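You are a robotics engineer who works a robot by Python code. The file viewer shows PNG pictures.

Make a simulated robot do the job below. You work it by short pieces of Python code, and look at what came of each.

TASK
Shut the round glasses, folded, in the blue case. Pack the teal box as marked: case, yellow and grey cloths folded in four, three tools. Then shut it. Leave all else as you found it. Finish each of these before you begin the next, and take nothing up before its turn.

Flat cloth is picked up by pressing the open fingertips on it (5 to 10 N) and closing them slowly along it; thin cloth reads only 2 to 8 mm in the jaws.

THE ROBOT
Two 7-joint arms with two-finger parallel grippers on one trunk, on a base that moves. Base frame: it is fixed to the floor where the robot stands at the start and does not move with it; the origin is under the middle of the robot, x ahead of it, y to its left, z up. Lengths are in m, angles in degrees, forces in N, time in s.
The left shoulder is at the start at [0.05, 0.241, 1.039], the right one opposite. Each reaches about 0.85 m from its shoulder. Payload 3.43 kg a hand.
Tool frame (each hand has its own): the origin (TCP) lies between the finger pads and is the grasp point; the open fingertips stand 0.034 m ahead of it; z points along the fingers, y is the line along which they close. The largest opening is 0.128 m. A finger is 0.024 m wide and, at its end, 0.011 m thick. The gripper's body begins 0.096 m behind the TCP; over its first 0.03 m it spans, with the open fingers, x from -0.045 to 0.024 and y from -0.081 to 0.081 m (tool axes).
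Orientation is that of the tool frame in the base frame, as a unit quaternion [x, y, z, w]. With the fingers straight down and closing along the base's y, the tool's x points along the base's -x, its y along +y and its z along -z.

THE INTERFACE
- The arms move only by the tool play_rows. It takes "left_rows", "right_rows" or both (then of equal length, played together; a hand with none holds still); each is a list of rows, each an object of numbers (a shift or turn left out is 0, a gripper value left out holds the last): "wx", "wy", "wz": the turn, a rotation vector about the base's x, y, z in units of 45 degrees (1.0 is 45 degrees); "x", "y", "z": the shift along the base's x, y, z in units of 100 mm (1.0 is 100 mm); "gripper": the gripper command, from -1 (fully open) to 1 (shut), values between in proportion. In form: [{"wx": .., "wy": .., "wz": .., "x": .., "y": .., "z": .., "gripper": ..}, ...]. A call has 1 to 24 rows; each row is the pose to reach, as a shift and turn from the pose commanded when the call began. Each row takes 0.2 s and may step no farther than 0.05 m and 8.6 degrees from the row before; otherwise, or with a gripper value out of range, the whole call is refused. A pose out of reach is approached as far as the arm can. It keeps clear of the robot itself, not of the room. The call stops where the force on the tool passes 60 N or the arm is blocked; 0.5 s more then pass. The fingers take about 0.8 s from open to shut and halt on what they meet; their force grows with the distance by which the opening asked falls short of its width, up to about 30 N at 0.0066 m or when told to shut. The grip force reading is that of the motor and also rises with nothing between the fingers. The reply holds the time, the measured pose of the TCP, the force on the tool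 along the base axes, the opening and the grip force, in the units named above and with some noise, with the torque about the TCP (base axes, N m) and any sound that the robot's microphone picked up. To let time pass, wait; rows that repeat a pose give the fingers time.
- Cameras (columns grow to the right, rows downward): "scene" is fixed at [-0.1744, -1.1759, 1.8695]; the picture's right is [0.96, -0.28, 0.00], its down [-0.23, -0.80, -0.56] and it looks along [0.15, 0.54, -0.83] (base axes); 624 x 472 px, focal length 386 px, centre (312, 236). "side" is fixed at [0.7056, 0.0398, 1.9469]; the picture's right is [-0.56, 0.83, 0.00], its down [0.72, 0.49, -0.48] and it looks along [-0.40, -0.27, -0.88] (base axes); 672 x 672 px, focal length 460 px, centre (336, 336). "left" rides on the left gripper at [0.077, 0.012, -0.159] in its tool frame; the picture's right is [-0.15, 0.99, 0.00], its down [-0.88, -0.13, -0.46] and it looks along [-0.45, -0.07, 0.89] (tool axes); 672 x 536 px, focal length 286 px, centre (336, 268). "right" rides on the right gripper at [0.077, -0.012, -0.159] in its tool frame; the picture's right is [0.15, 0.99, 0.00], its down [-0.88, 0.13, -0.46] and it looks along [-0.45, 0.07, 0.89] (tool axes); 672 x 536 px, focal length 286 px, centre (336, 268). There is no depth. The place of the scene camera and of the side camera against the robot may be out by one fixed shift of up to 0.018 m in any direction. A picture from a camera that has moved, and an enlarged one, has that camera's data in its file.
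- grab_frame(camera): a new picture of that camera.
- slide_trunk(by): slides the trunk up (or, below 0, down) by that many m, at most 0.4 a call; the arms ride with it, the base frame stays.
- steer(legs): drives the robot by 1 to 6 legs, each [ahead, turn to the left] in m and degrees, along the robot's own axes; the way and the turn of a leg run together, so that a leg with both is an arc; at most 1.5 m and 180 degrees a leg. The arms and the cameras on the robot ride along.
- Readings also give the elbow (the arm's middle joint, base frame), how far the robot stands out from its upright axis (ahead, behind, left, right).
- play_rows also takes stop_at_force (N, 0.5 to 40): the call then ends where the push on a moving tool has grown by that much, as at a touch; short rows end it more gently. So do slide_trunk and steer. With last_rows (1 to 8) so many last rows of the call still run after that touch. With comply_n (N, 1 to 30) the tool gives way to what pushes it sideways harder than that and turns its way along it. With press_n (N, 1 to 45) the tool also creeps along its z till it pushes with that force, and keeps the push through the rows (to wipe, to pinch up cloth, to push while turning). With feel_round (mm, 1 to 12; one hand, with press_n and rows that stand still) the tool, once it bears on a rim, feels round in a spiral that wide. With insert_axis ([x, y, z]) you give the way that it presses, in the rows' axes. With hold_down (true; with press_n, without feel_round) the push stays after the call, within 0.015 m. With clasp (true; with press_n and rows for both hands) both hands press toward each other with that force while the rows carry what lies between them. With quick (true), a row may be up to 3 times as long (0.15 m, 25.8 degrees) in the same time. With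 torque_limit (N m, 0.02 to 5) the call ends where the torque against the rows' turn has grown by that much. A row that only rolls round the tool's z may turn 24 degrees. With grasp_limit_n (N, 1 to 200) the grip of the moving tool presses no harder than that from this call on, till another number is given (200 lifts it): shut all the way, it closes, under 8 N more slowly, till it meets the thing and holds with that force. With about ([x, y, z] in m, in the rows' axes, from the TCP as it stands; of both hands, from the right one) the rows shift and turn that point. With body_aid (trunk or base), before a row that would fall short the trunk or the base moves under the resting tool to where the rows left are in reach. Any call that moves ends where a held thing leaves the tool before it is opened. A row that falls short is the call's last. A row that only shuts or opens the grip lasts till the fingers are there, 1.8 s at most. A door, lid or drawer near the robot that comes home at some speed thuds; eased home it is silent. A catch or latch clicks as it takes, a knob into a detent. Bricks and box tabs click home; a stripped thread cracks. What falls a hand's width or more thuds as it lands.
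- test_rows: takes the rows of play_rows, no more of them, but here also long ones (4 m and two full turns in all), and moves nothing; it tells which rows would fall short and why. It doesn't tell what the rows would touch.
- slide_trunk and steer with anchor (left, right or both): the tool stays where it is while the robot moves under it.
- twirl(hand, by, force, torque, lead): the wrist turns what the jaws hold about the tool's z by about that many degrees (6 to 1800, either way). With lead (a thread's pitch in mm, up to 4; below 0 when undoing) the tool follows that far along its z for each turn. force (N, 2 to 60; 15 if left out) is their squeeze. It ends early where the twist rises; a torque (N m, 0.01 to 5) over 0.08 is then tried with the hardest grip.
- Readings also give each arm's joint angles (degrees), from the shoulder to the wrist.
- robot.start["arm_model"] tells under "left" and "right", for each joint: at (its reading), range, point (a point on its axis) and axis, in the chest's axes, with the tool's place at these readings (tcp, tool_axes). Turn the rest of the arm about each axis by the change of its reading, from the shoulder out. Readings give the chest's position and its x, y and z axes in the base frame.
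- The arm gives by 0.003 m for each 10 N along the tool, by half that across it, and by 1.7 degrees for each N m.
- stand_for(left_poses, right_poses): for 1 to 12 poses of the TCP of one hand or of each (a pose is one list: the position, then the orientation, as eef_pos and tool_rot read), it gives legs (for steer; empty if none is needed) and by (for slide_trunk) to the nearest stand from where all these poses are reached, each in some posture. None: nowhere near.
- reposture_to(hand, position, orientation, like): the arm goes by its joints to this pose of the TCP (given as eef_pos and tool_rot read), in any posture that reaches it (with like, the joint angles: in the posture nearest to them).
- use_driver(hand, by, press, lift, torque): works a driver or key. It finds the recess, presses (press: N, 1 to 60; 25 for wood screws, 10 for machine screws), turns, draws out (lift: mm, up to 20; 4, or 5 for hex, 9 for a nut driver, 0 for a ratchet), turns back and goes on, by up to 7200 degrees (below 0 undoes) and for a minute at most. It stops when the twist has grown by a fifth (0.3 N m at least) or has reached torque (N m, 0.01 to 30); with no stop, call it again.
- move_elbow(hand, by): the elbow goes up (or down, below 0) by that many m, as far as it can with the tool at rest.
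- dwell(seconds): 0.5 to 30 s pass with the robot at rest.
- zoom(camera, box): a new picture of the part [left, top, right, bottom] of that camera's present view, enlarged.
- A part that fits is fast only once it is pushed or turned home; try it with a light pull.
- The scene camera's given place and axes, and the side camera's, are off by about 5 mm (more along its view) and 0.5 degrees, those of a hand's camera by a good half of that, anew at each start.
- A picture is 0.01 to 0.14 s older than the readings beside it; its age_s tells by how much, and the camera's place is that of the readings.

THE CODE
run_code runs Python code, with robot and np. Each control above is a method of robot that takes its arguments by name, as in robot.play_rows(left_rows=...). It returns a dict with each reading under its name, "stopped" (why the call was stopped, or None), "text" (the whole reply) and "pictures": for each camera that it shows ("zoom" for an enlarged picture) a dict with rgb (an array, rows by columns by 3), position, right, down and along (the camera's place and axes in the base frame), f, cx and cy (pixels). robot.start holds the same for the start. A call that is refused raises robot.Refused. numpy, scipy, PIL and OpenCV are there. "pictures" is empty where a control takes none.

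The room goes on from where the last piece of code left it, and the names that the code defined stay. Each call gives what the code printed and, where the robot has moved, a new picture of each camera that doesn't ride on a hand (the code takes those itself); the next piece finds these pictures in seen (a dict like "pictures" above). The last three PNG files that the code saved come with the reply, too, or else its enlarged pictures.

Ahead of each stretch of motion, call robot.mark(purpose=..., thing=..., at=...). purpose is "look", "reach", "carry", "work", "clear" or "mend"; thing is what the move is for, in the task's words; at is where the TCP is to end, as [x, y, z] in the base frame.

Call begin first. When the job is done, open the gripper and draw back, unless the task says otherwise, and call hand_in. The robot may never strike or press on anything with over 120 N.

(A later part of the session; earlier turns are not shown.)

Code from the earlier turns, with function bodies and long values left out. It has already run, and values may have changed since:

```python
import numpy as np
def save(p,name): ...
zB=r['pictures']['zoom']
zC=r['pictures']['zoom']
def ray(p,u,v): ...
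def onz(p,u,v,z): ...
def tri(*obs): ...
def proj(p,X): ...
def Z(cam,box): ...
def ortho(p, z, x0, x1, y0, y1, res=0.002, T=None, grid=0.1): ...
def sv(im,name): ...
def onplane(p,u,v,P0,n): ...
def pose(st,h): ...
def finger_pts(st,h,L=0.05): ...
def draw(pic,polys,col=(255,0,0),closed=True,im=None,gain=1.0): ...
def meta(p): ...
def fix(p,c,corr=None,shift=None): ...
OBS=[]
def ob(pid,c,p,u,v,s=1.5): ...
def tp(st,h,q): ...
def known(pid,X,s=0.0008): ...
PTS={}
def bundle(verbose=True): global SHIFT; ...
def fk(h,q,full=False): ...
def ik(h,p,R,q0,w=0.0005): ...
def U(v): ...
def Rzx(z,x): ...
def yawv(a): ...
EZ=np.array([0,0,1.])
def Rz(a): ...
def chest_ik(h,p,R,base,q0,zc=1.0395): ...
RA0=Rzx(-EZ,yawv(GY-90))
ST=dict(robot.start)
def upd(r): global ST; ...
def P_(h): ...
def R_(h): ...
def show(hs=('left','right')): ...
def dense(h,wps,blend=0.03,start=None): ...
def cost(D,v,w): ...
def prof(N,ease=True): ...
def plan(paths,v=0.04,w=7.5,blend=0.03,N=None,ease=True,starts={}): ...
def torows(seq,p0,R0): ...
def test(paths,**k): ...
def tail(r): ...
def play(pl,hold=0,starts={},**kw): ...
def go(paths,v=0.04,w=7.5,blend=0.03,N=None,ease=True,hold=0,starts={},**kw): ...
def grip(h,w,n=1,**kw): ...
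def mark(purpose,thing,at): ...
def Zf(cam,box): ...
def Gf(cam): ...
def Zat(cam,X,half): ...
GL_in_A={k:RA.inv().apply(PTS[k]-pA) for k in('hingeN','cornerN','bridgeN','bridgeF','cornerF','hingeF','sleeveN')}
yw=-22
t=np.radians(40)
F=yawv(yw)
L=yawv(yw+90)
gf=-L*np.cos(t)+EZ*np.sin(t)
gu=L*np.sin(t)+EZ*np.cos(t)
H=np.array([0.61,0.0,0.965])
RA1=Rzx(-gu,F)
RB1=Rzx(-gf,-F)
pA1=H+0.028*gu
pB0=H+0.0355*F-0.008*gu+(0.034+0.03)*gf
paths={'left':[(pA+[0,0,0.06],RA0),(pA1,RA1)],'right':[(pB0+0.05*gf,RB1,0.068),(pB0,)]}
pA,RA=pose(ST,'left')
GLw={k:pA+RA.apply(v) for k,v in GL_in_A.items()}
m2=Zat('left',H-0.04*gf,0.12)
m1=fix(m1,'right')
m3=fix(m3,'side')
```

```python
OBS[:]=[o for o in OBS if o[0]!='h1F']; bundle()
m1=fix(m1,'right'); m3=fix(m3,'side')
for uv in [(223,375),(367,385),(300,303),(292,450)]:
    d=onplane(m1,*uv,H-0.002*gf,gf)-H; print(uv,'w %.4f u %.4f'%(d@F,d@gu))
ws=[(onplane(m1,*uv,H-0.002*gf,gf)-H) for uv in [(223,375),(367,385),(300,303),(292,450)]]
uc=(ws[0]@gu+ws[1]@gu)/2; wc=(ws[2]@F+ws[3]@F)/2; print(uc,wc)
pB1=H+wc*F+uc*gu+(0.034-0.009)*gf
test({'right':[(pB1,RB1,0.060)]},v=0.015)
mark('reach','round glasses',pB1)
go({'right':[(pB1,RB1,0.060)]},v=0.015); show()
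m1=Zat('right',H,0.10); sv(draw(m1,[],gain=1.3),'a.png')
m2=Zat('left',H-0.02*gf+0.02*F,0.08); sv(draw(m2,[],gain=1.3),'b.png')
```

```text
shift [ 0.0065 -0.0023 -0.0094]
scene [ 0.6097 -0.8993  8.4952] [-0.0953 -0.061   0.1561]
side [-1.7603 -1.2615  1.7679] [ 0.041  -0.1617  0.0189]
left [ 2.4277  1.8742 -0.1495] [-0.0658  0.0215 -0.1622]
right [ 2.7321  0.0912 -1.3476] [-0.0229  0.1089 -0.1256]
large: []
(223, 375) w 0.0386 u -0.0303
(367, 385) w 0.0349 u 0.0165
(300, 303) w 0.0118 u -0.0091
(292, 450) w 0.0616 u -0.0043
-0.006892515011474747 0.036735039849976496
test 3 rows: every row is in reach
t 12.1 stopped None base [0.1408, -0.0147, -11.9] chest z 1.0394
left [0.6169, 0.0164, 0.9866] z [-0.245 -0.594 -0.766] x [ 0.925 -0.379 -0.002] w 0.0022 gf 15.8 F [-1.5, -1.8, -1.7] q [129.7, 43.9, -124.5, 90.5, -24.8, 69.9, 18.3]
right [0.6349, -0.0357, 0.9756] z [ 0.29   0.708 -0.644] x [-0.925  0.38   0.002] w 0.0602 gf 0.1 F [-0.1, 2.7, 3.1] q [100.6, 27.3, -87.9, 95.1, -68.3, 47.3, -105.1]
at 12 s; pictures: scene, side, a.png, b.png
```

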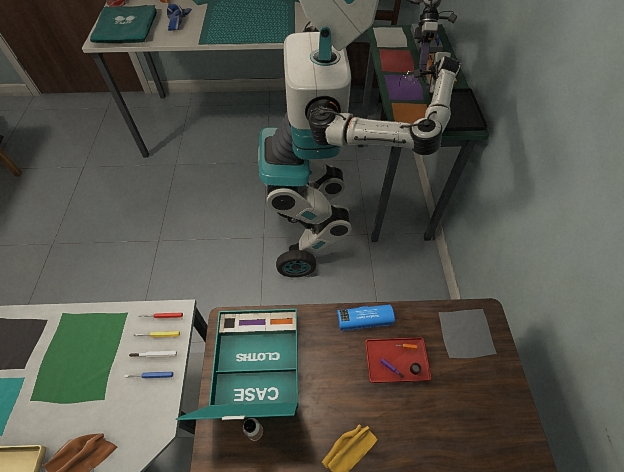

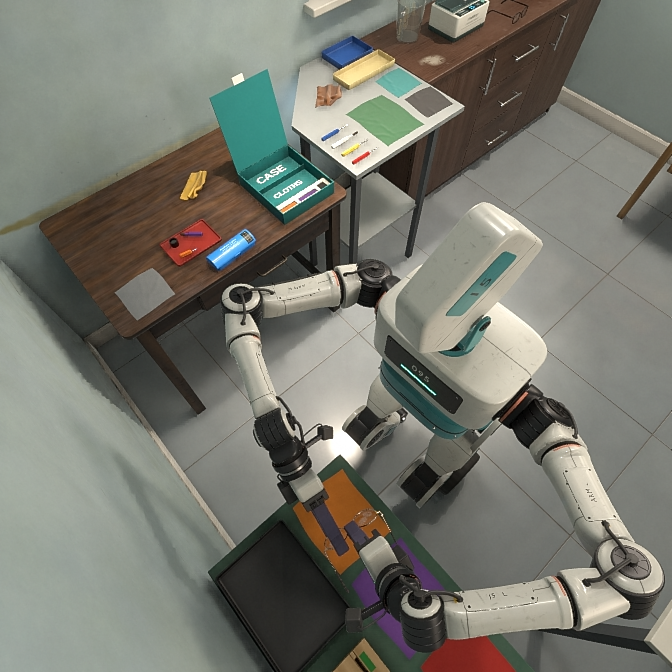

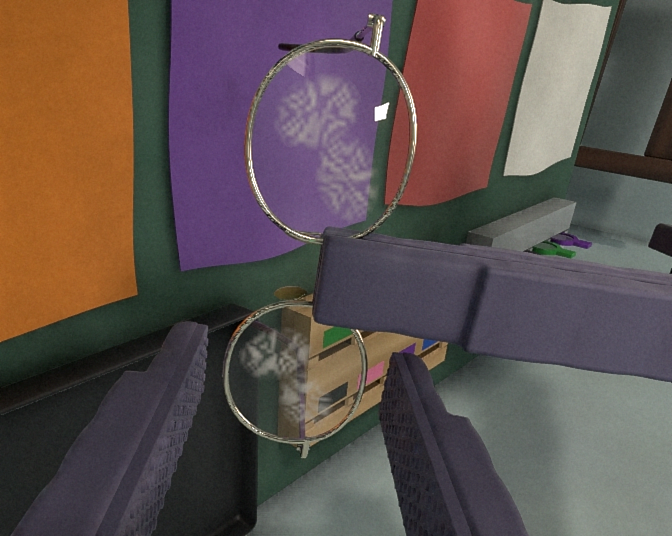

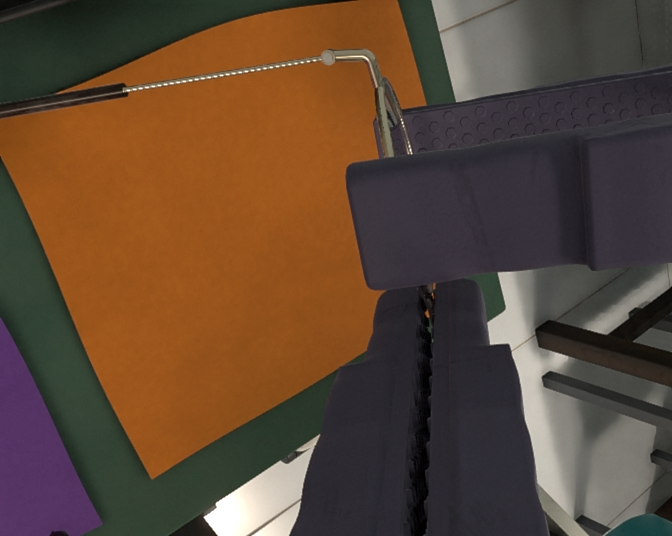

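```python
mark('work','round glasses',pB1)
grip('right',0.0,1,grasp_limit_n=9); show()
m1=Zat('right',H,0.10); sv(draw(m1,[],gain=1.3),'a.png')
m2=Zat('left',H-0.02*gf+0.02*F,0.08); sv(draw(m2,[],gain=1.3),'b.png')
```

```text
t 13.6 stopped None base [0.1408, -0.0147, -11.9] chest z 1.0394
left [0.617, 0.0166, 0.9868] z [-0.243 -0.596 -0.766] x [ 0.926 -0.378 -0.   ] w 0.0022 gf 16.1 F [-1.5, -1.5, -0.5] q [129.7, 44.0, -124.5, 90.5, -24.8, 69.9, 18.3]
right [0.6349, -0.036, 0.9755] z [ 0.29   0.706 -0.646] x [-0.924  0.382  0.002] w 0.0461 gf 8.3 F [-0.1, 2.7, 2.9] q [100.6, 27.3, -87.9, 95.1, -68.3, 47.5, -105.1]
at 14 s; pictures: scene, side, a.png, b.png
```

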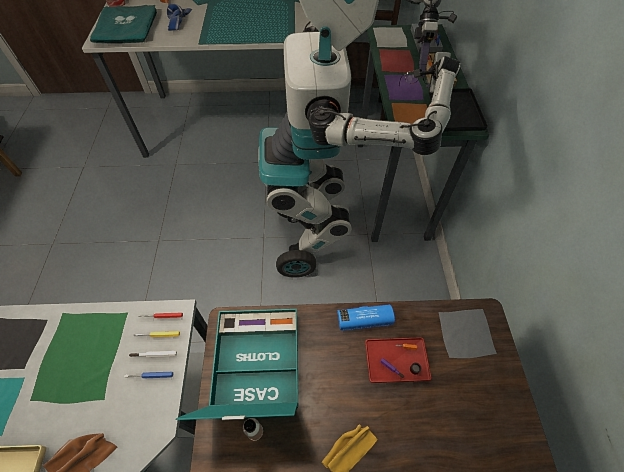

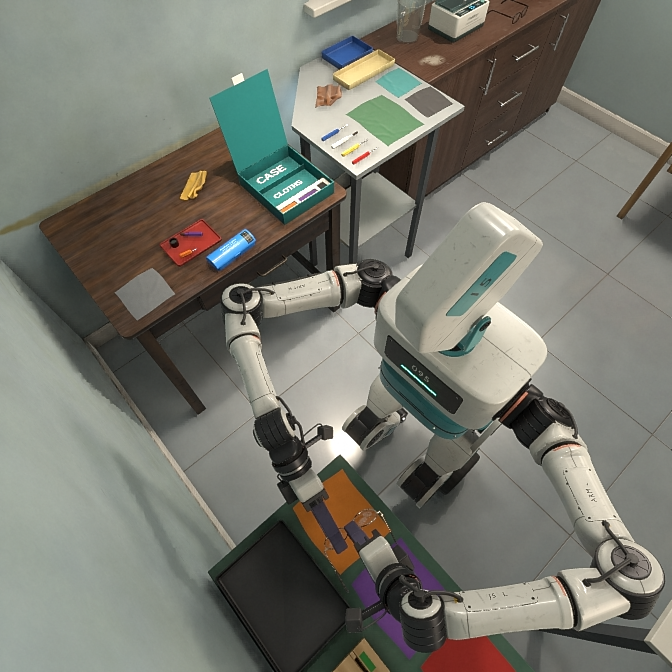

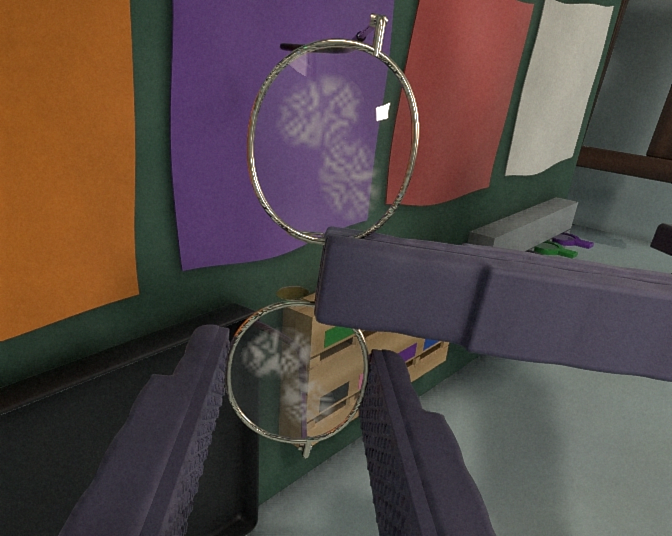

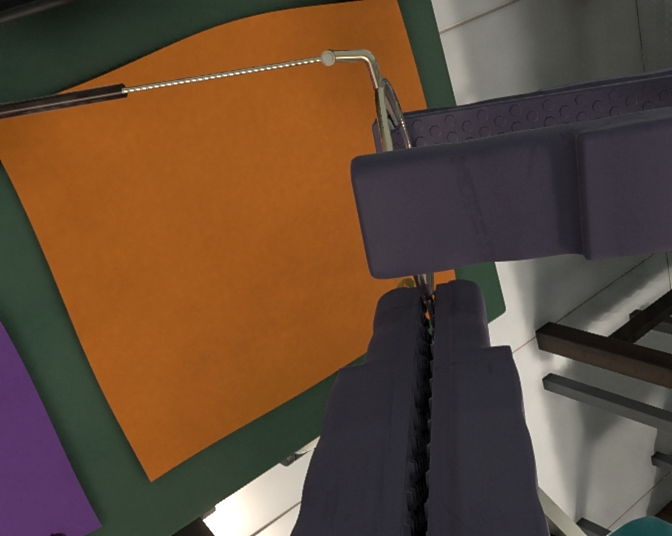

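```python
def Apos(w,f,u): return H+w*F+f*gf+(u+0.034)*gu
def foldc(side,th,r,hw,hf=-0.0126):
    a=np.radians(th); w=hw+side*(-r*np.sin(a)+0.002*np.cos(a)+0.012); f=hf-r*np.cos(a)-0.002*np.sin(a)-0.011
    return w,f
w0,f0=foldc(1,-6,0.068,0.066)
wps=[(Apos(0,0,0.014),RA1,0.016),(Apos(0.008,-0.035,0.020),None,0.006),(Apos(w0,f0,0.020),None,0.0),(Apos(w0,f0,-0.010),)]
test({'left':wps+[(Apos(*foldc(1,th,0.07,0.066),-0.010),) for th in (15,30,45,60,75,85)]},blend=0.01)
mark('reach','round glasses',wps[-1][0])
grip('left',0.016,1)
m2=Zat('right',H,0.10); sv(draw(m2,[],gain=1.3),'c.png')
go({'left':wps},v=0.025,blend=0.012); show()
m1=Zat('right',H,0.12); sv(draw(m1,[],gain=1.3),'a.png')
m3=Zat('side',H-0.04*gf,0.13); sv(draw(m3,[],gain=1.3),'b.png')
m2=Gf('left'); sv(draw(m2,[],gain=1.3),'c.png')
```

```text
test 8 rows: every row is in reach
t 16.6 stopped None base [0.1408, -0.0147, -11.9] chest z 1.0396
left [0.7228, 0.0462, 0.9251] z [-0.241 -0.598 -0.764] x [ 0.927 -0.374  0.001] w 0.001 gf 0.0 F [-1.0, -1.1, -0.1] q [111.5, 36.2, -119.6, 60.9, -26.7, 80.1, 3.4]
right [0.6349, -0.0356, 0.9753] z [ 0.289  0.706 -0.646] x [-0.925  0.38   0.001] w 0.0458 gf 8.0 F [-0.2, 3.0, 2.4] q [100.6, 27.3, -87.9, 95.1, -68.4, 47.3, -105.0]
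at 17 s; pictures: scene, side, a.png, b.png, c.png
```

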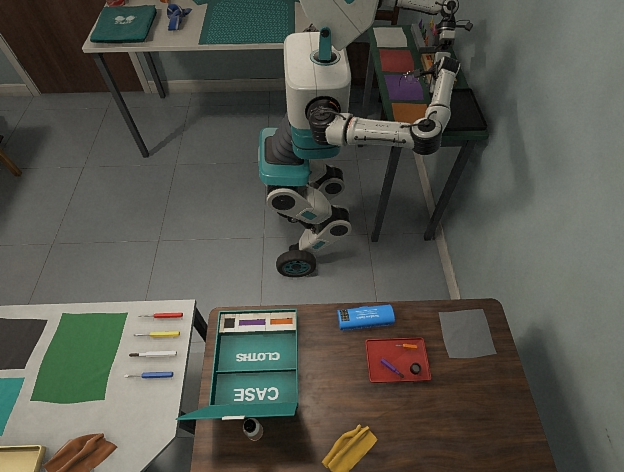

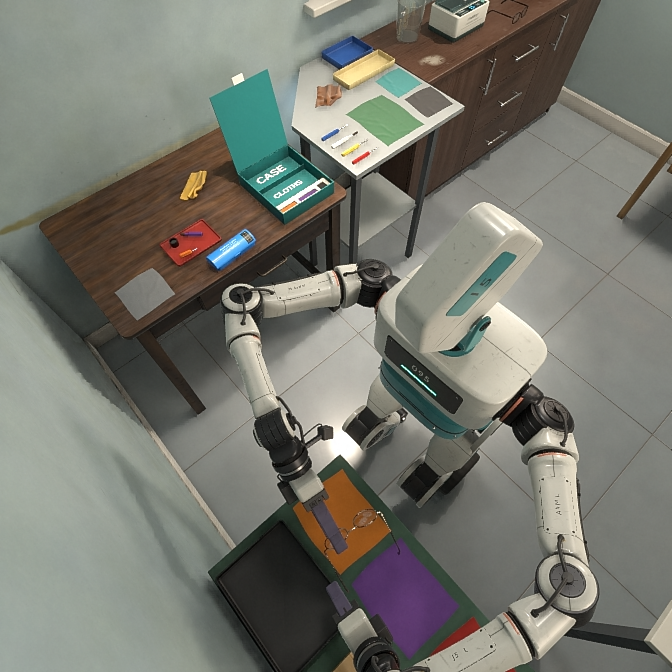

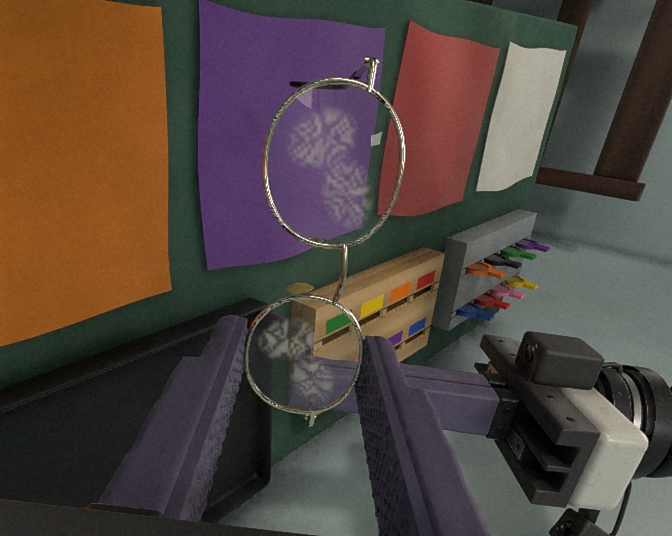

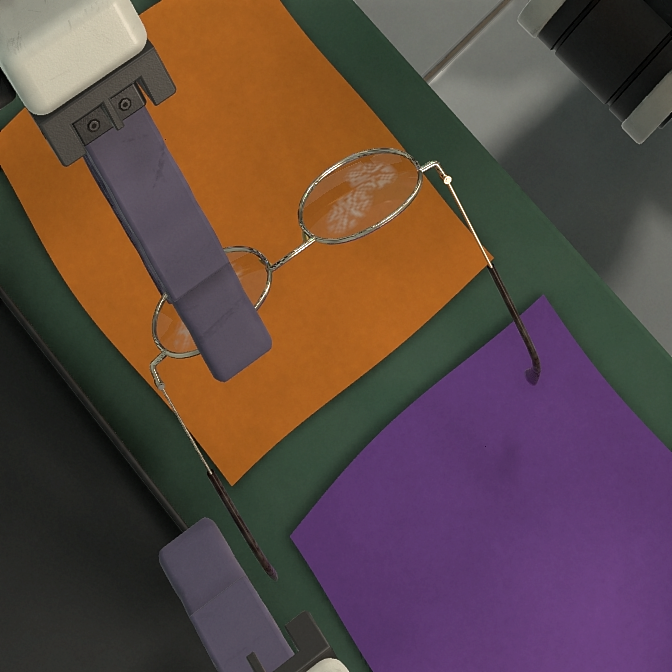

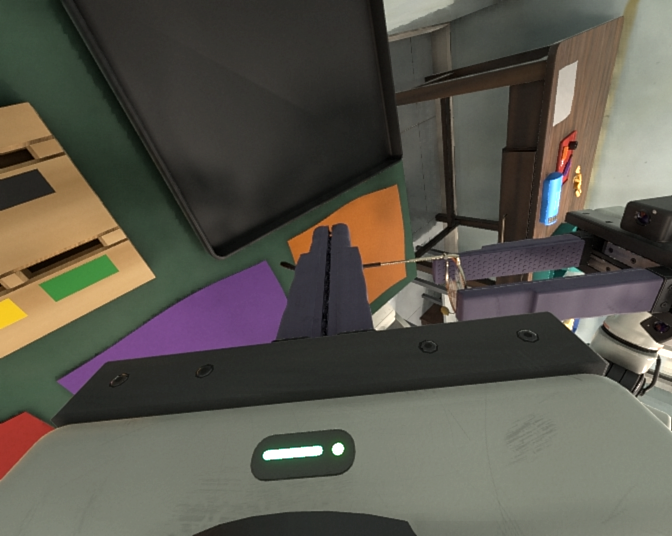

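```python
wps=[(Apos(*foldc(1,th,0.07,0.066),-0.010),RA1) for th in (10,20,30,40)]
mark('work','round glasses',Apos(*foldc(1,87,0.07,0.066),-0.010))
go({'left':wps},v=0.012,blend=0.01); show()
m1=Zat('right',H,0.12); sv(draw(m1,[],gain=1.3),'a.png')
m3=Zat('side',H-0.04*gf,0.13); sv(draw(m3,[],gain=1.3),'b.png')
m2=Zat('left',H-0.04*gf,0.12); sv(draw(m2,[],gain=1.3),'c.png')
```

```text
t 18.2 stopped None base [0.1408, -0.0147, -11.9] chest z 1.0386
left [0.67, 0.0575, 0.9329] z [-0.237 -0.599 -0.765] x [ 0.928 -0.373  0.004] w 0.001 gf 0.1 F [-0.6, -1.9, -1.0] q [119.2, 45.4, -122.8, 79.7, -28.4, 73.6, 8.9]
right [0.6349, -0.0356, 0.9753] z [ 0.289  0.706 -0.646] x [-0.925  0.38   0.001] w 0.0458 gf 8.3 F [0.4, 2.7, 2.5] q [100.6, 27.3, -87.8, 95.0, -68.3, 47.4, -105.1]
at 18 s; pictures: scene, side, a.png, b.png, c.png
```

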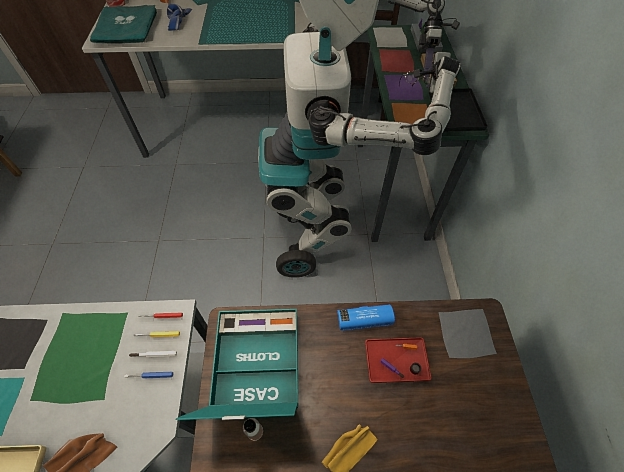

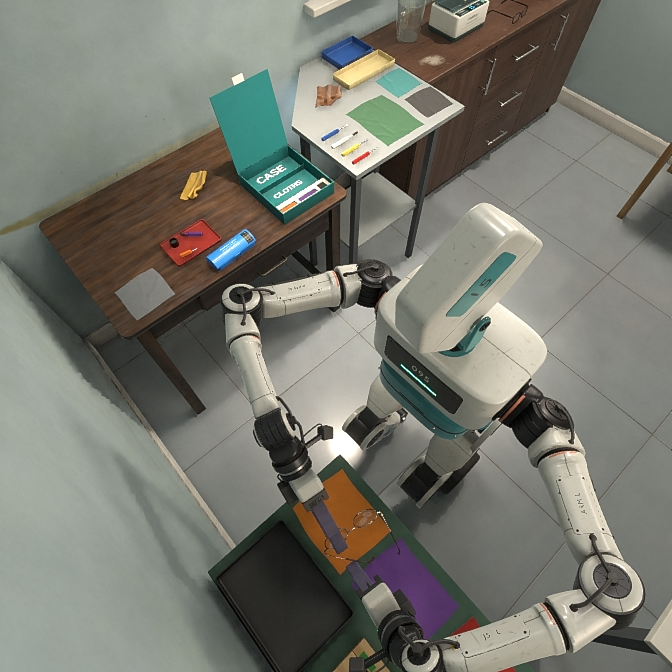

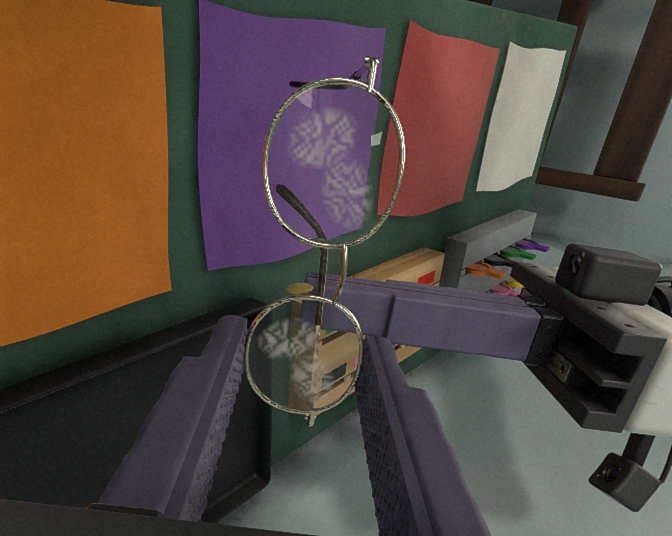

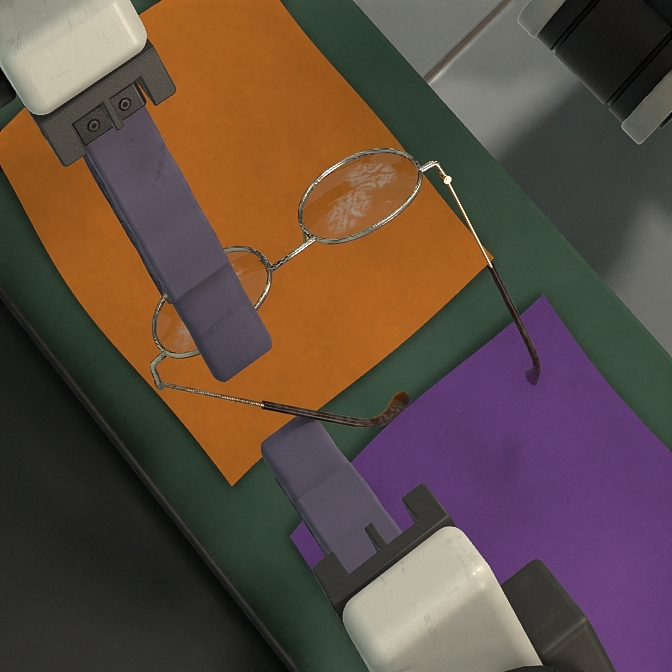

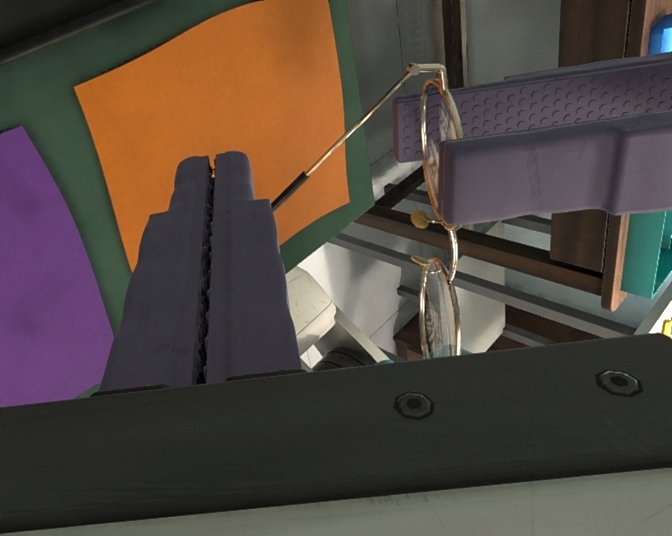

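```python
wps=[(Apos(*foldc(1,th,0.07,0.066),-0.011),RA1) for th in (50,60,70,80,86)]
go({'left':wps},v=0.012,blend=0.01); show()
m1=Zat('right',H,0.12); sv(draw(m1,[],gain=1.3),'a.png')
m3=Zat('side',H-0.04*gf,0.13); sv(draw(m3,[],gain=1.3),'b.png')
m2=Zat('left',H-0.02*gf,0.12); sv(draw(m2,[],gain=1.3),'c.png')
```

```text
t 19.8 stopped None base [0.1408, -0.0147, -11.9] chest z 1.0386
left [0.6313, 0.0314, 0.9631] z [-0.238 -0.59  -0.771] x [ 0.927 -0.375  0.001] w 0.001 gf 0.1 F [1.2, -1.2, -0.7] q [124.8, 46.1, -121.7, 88.9, -29.0, 70.8, 17.2]
right [0.6348, -0.0356, 0.9753] z [ 0.289  0.706 -0.646] x [-0.925  0.38   0.001] w 0.0458 gf 7.7 F [0.6, 2.6, 2.6] q [100.6, 27.3, -87.8, 95.1, -68.3, 47.4, -105.1]
at 20 s; pictures: scene, side, a.png, b.png, c.png
```

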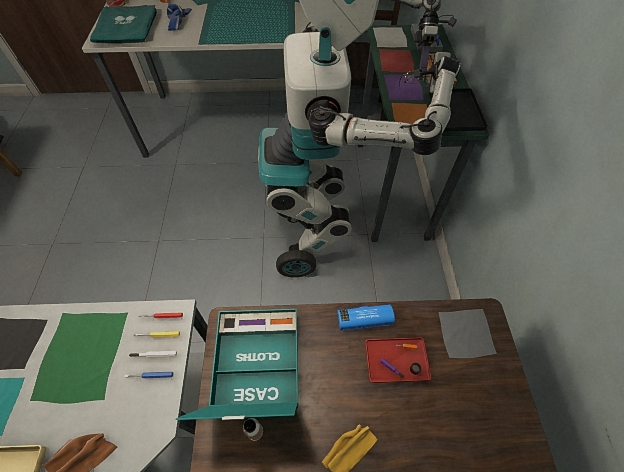

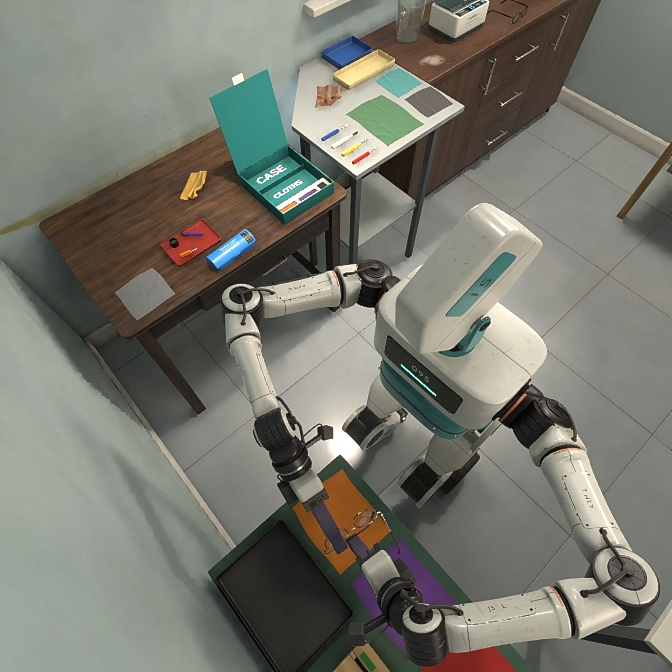

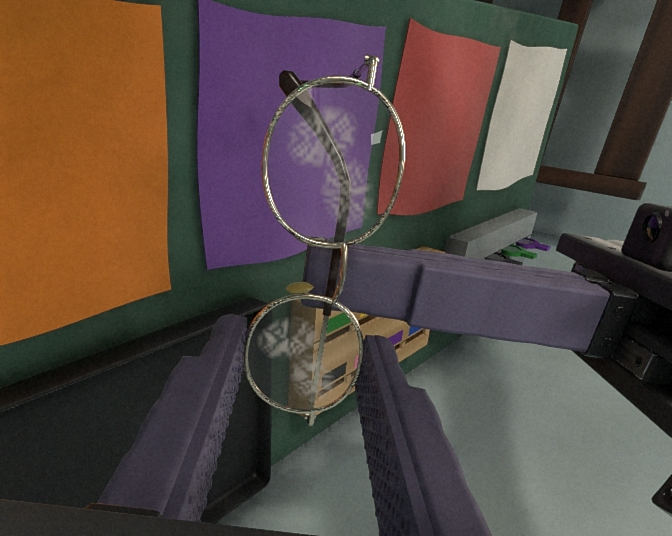

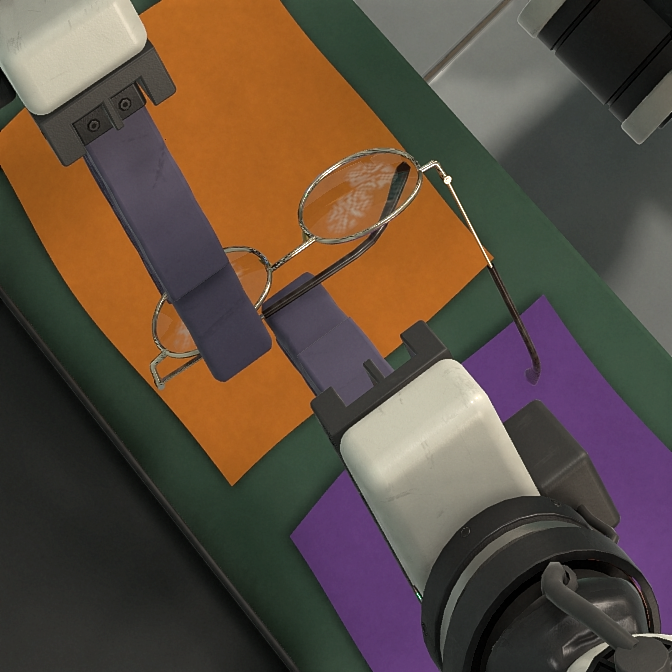

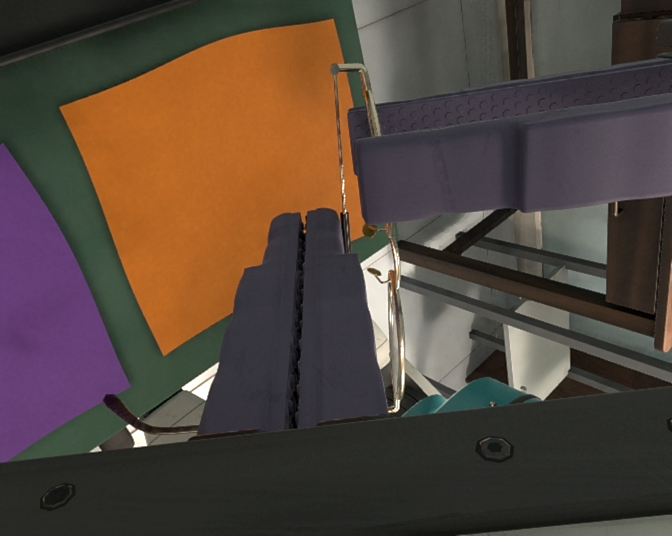

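```python
def wuf(X): d=X-H; return np.array([d@F,d@gu,d@gf])
print('tip',wuf(tri((m1,286,77),(m3,403,168))[0]),'hinge2',wuf(tri((m1,372,62),(m3,447,180))[0]))
print('sleeve start',wuf(tri((m1,327,313),(m2,345,212))[0]))
w0,f0=foldc(-1,-6,0.062,-0.065)
wps=[(Apos(0.004,-0.040,-0.004),RA1),(Apos(-0.025,-0.060,0.018),),(Apos(w0,f0,0.018),),(Apos(w0,f0,-0.010),)]
mark('reach','round glasses',wps[-1][0])
go({'left':wps},v=0.025,blend=0.012)
wps=[(Apos(*foldc(-1,th,0.062,-0.065),-0.010),RA1) for th in (10,20,30,40,50,60,70,76)]
mark('work','round glasses',wps[-1][0])
go({'left':wps},v=0.013,blend=0.01); show()
m1=Zat('right',H,0.12); sv(draw(m1,[],gain=1.3),'a.png')
m3=Zat('side',H-0.04*gf,0.13); sv(draw(m3,[],gain=1.3),'b.png')
m2=Zat('left',H-0.02*gf,0.12); sv(draw(m2,[],gain=1.3),'c.png')
```

```text
tip [-0.0571 -0.0255 -0.0158] hinge2 [-0.0653  0.0016 -0.0125]
sleeve start [ 0.0211  0.0007 -0.0144]
t 23.5 stopped None base [0.1408, -0.0147, -11.9] chest z 1.0393
left [0.6115, 0.0493, 0.9573] z [-0.239 -0.599 -0.765] x [ 0.928 -0.373  0.003] w 0.001 gf 0.0 F [-1.5, -0.4, -0.6] q [124.7, 52.1, -120.0, 95.1, -32.3, 70.4, 19.2]
right [0.6346, -0.0354, 0.9755] z [ 0.289  0.706 -0.646] x [-0.925  0.38   0.001] w 0.0458 gf 8.2 F [0.4, 2.5, 2.6] q [100.6, 27.3, -87.9, 95.1, -68.3, 47.4, -105.0]
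at 24 s; pictures: scene, side, a.png, b.png, c.png
```

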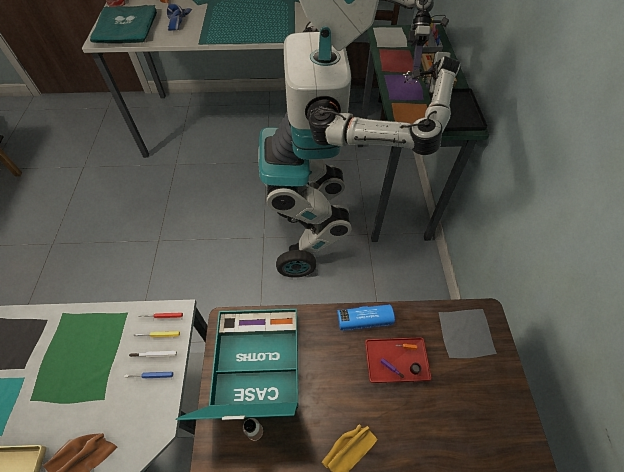

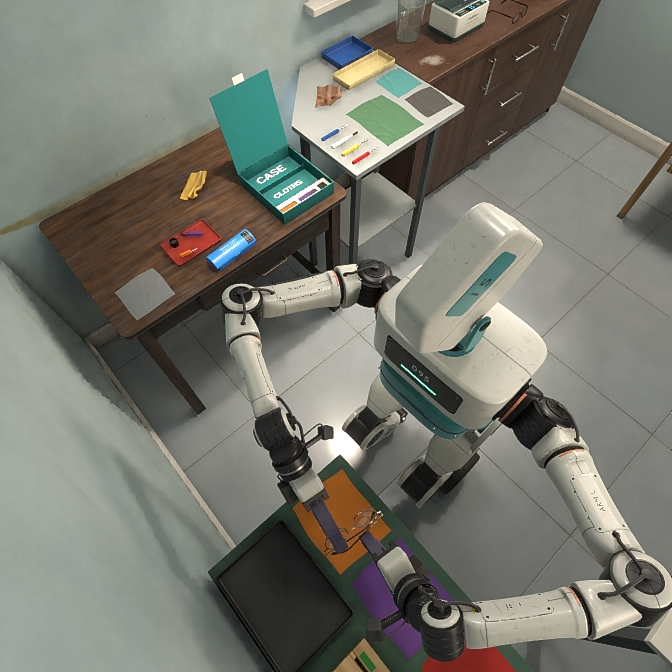

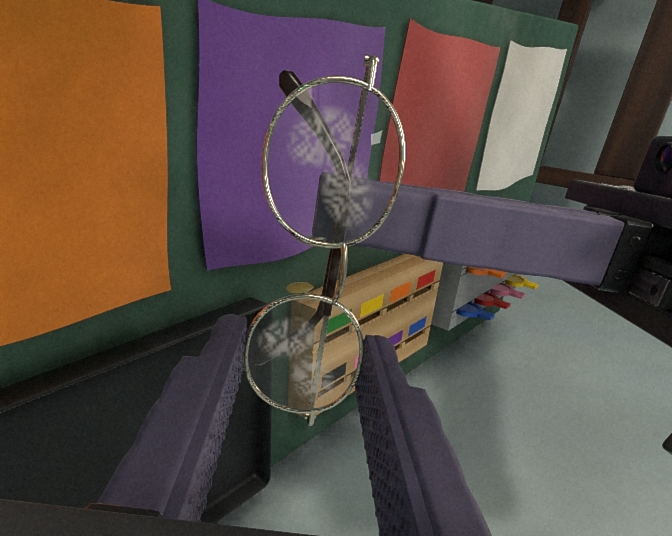

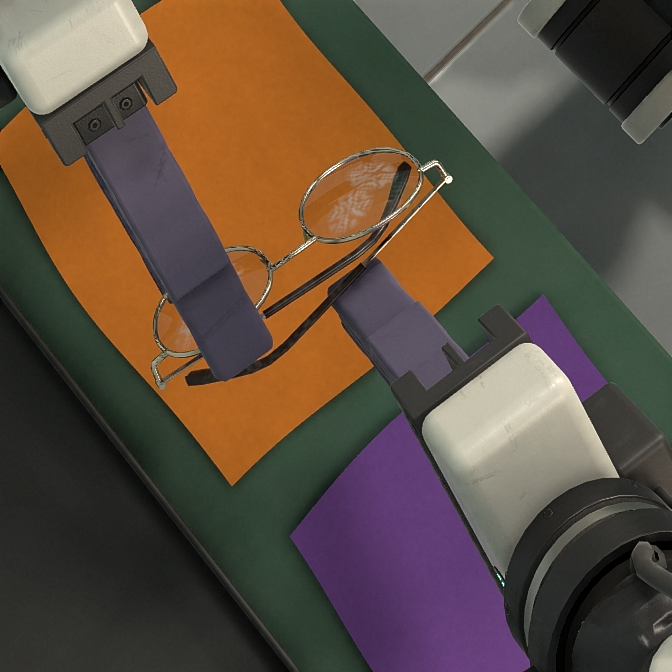

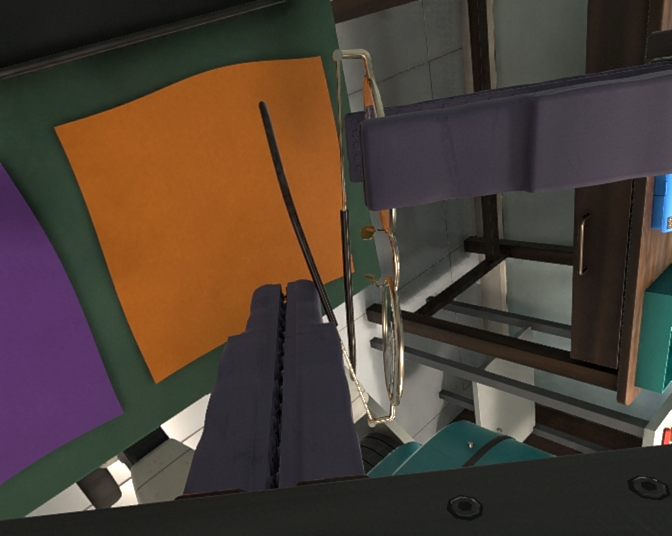

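```python
wps=[(Apos(*foldc(-1,th,0.062,-0.065),-0.010),RA1) for th in (80,83.5)]
go({'left':wps},v=0.004,blend=0.01); show()
m1=Zat('right',H,0.12); sv(draw(m1,[],gain=1.3),'a.png')
m3=Zat('side',H-0.04*gf,0.13); sv(draw(m3,[],gain=1.3),'b.png')
m2=Zat('left',H-0.02*gf,0.12); sv(draw(m2,[],gain=1.3),'c.png')
```

```text
t 24.5 stopped None base [0.1408, -0.0147, -11.9] chest z 1.0393
left [0.6111, 0.0437, 0.9625] z [-0.245 -0.595 -0.765] x [ 0.924 -0.382  0.001] w 0.001 gf 0.0 F [-1.2, 0.9, -0.2] q [124.7, 51.1, -119.4, 94.4, -31.8, 70.8, 19.5]
right [0.6347, -0.0355, 0.9755] z [ 0.29   0.706 -0.646] x [-0.924  0.382  0.002] w 0.0458 gf 8.5 F [0.5, 2.5, 2.6] q [100.6, 27.3, -87.9, 95.1, -68.3, 47.4, -105.0]
at 24 s; pictures: scene, side, a.png, b.png, c.png
```

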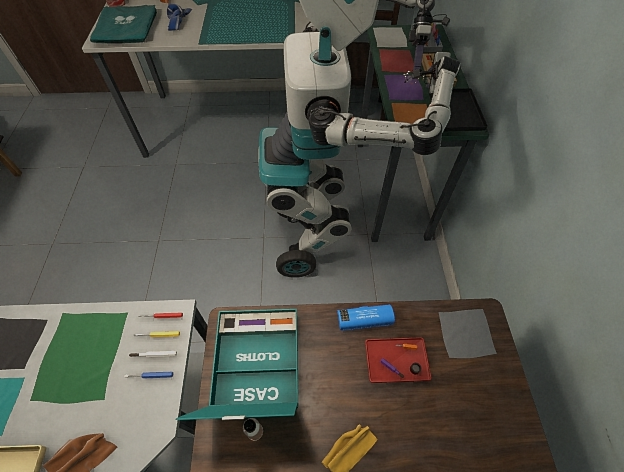

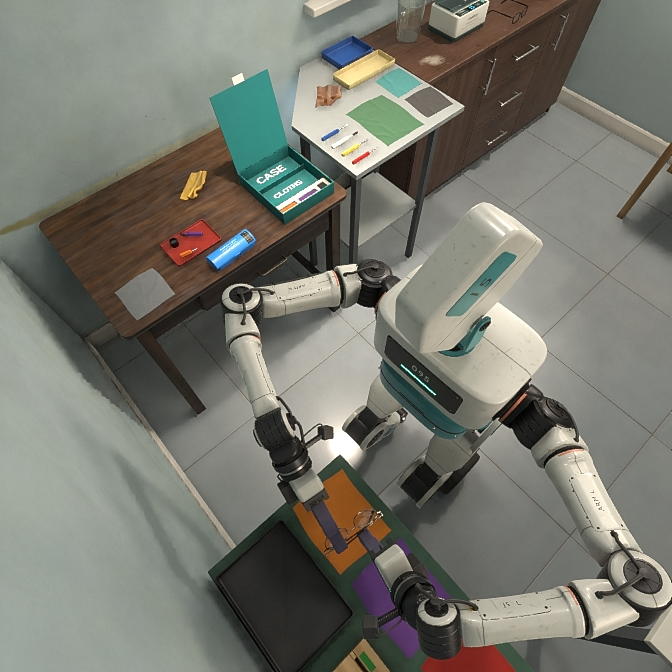

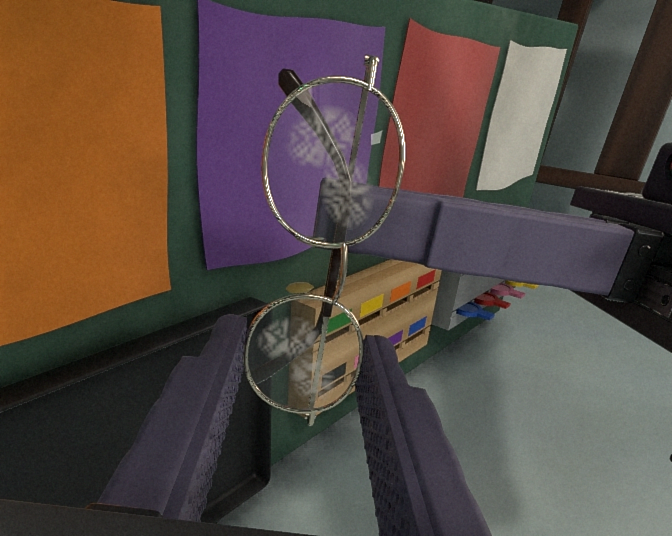

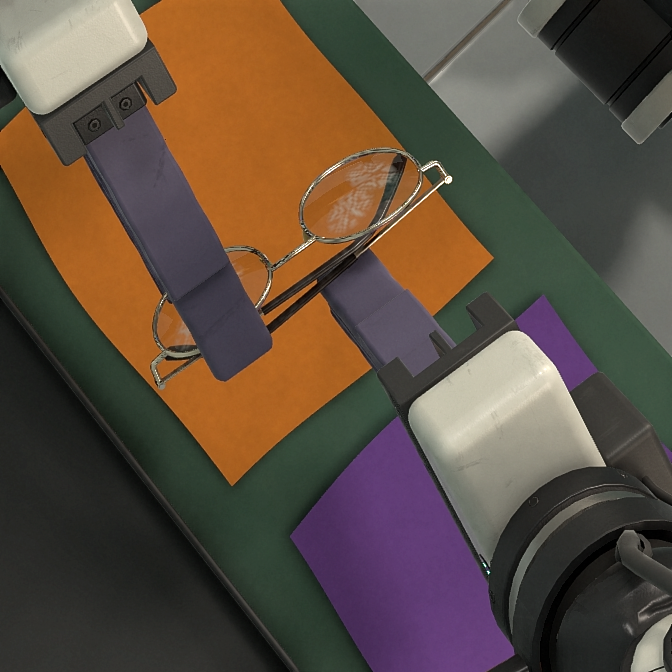

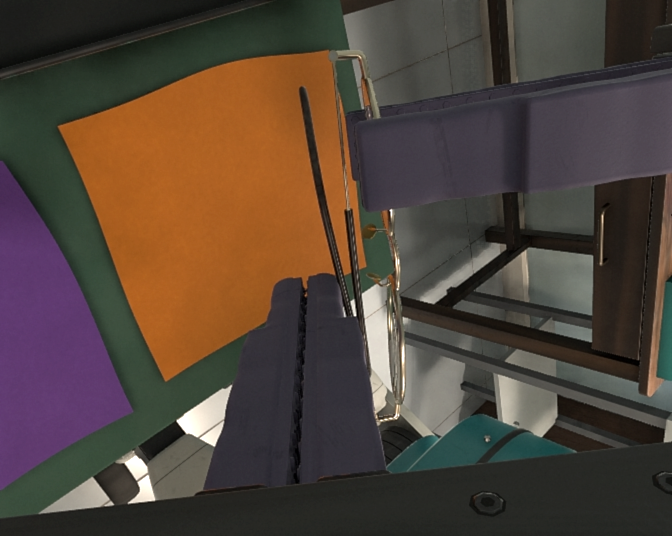

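```python
go({'left':[(Apos(*foldc(-1,86,0.062,-0.065),-0.010),RA1)]},v=0.003); show()
m1=Zat('right',H,0.12); sv(draw(m1,[],gain=1.3),'a.png')
m3=Zat('side',H-0.04*gf,0.13); sv(draw(m3,[],gain=1.3),'b.png')
m2=Zat('left',H-0.02*gf,0.12); sv(draw(m2,[],gain=1.3),'c.png')
```

```text
t 25.1 stopped None base [0.1408, -0.0147, -11.9] chest z 1.0393
left [0.6092, 0.0413, 0.964] z [-0.237 -0.592 -0.77 ] x [ 0.928 -0.371  0.   ] w 0.001 gf 0.0 F [-1.4, 0.2, -0.8] q [125.3, 50.9, -119.5, 95.1, -32.1, 70.3, 20.8]
right [0.6347, -0.0354, 0.9755] z [ 0.289  0.706 -0.646] x [-0.925  0.38   0.001] w 0.0458 gf 8.0 F [0.6, 2.5, 2.5] q [100.6, 27.3, -87.9, 95.1, -68.3, 47.4, -105.0]
at 25 s; pictures: scene, side, a.png, b.png, c.png
```

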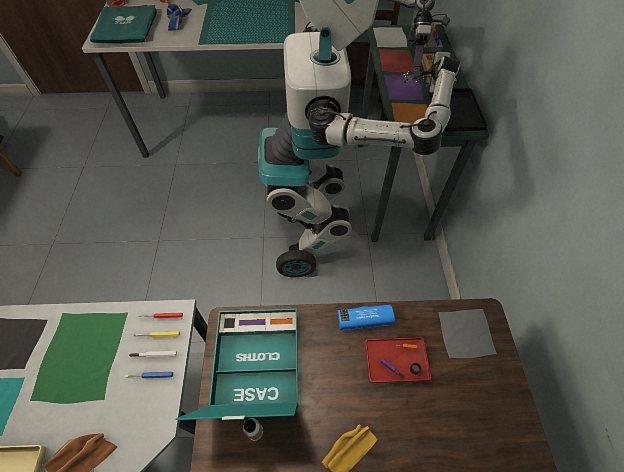

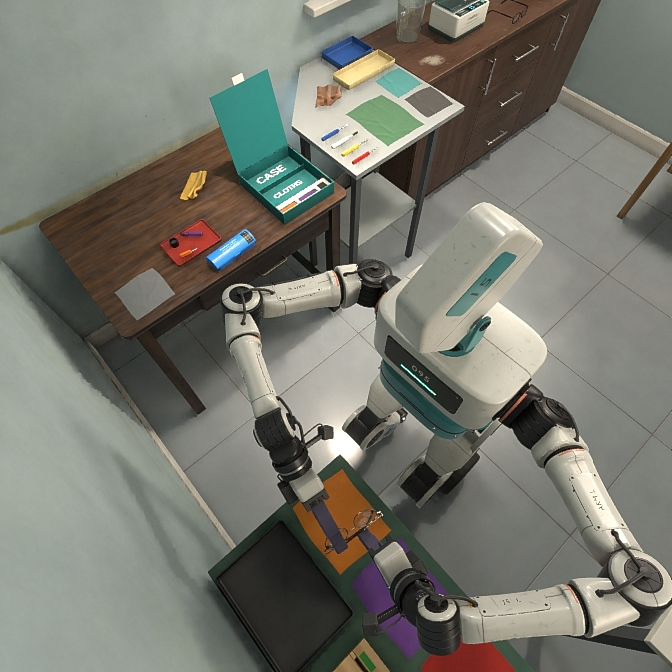

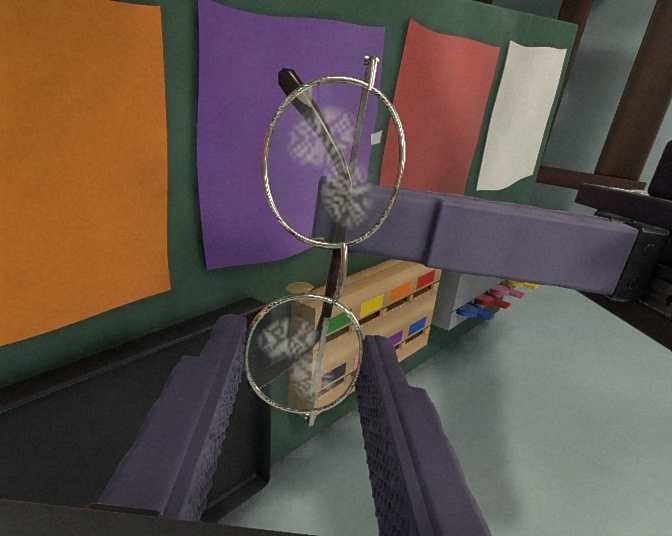

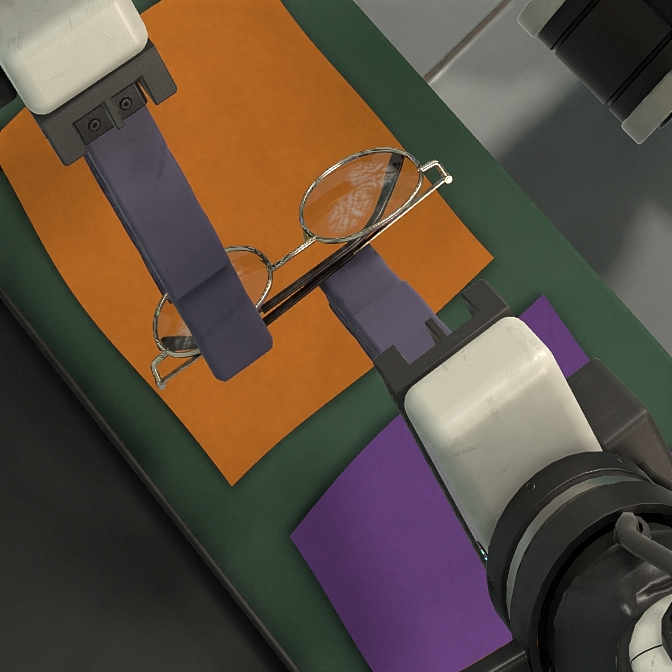

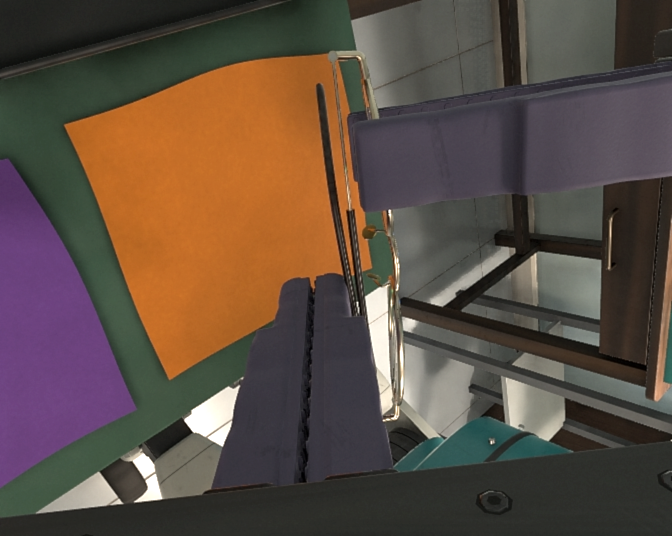

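```python
pB,RB=pose(ST,'right')
GL_in_B=dict(c=RB.inv().apply(H-0.007*gu-0.002*gf-pB))
print(GL_in_B)
WY=-104.0; RW=Rz(WY); TW=np.eye(4); TW[:3,:3]=RW.as_matrix()
def W(x,y=None,z=None): return RW.apply(np.array(x if y is None else [x,y,z],float))
def toW(p): return RW.inv().apply(p)
EX=W(1,0,0); EY=W(0,1,0)
ZT=0.749
a=Zf('side',[30,60,360,390]); b=Zf('scene',[180,270,570,472])
sv(ortho(a,ZT,0.62,1.35,-0.25,0.78,0.0012,TW),'a.png'); sv(ortho(b,ZT,0.62,1.35,-0.25,0.78,0.0012,TW),'b.png')
zB=fix(zB,'scene'); zC=fix(zC,'side')
for k,(a_,b_) in dict(fr=((98,181),(521,279)),br=((122,333),(435,193)),bl=((540,287),(128,413)),fl=((508,136),(219,503)),tabr=((269,156),(400,378)),tabl=((333,149),(353,412)),
   dot=((131,181),(486,275))).items():
    X,e=tri((zB,*a_),(zC,*b_)); print(k,toW(X),np.round(e,4))
c=Zat('side',W(0.745,0.29,0.775),0.05); sv(c['rgb'],'c.png')
```

```text
{'c': array([0.0363, 0.    , 0.0267])}
fr [0.7213 0.2136 0.7695] [0.0002 0.0002]
br [0.7819 0.2156 0.7717] [0.0026 0.0026]
bl [0.7703 0.3757 0.7708] [0.0009 0.0009]
fl [0.7087 0.3734 0.7698] [0.0005 0.0005]
tabr [0.7131 0.2809 0.7682] [0.0002 0.0002]
tabl [0.7113 0.3057 0.7686] [0.0001 0.0001]
dot [0.7256 0.2259 0.7781] [0.0004 0.0004]
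at 25 s; pictures: a.png, b.png, c.png
```

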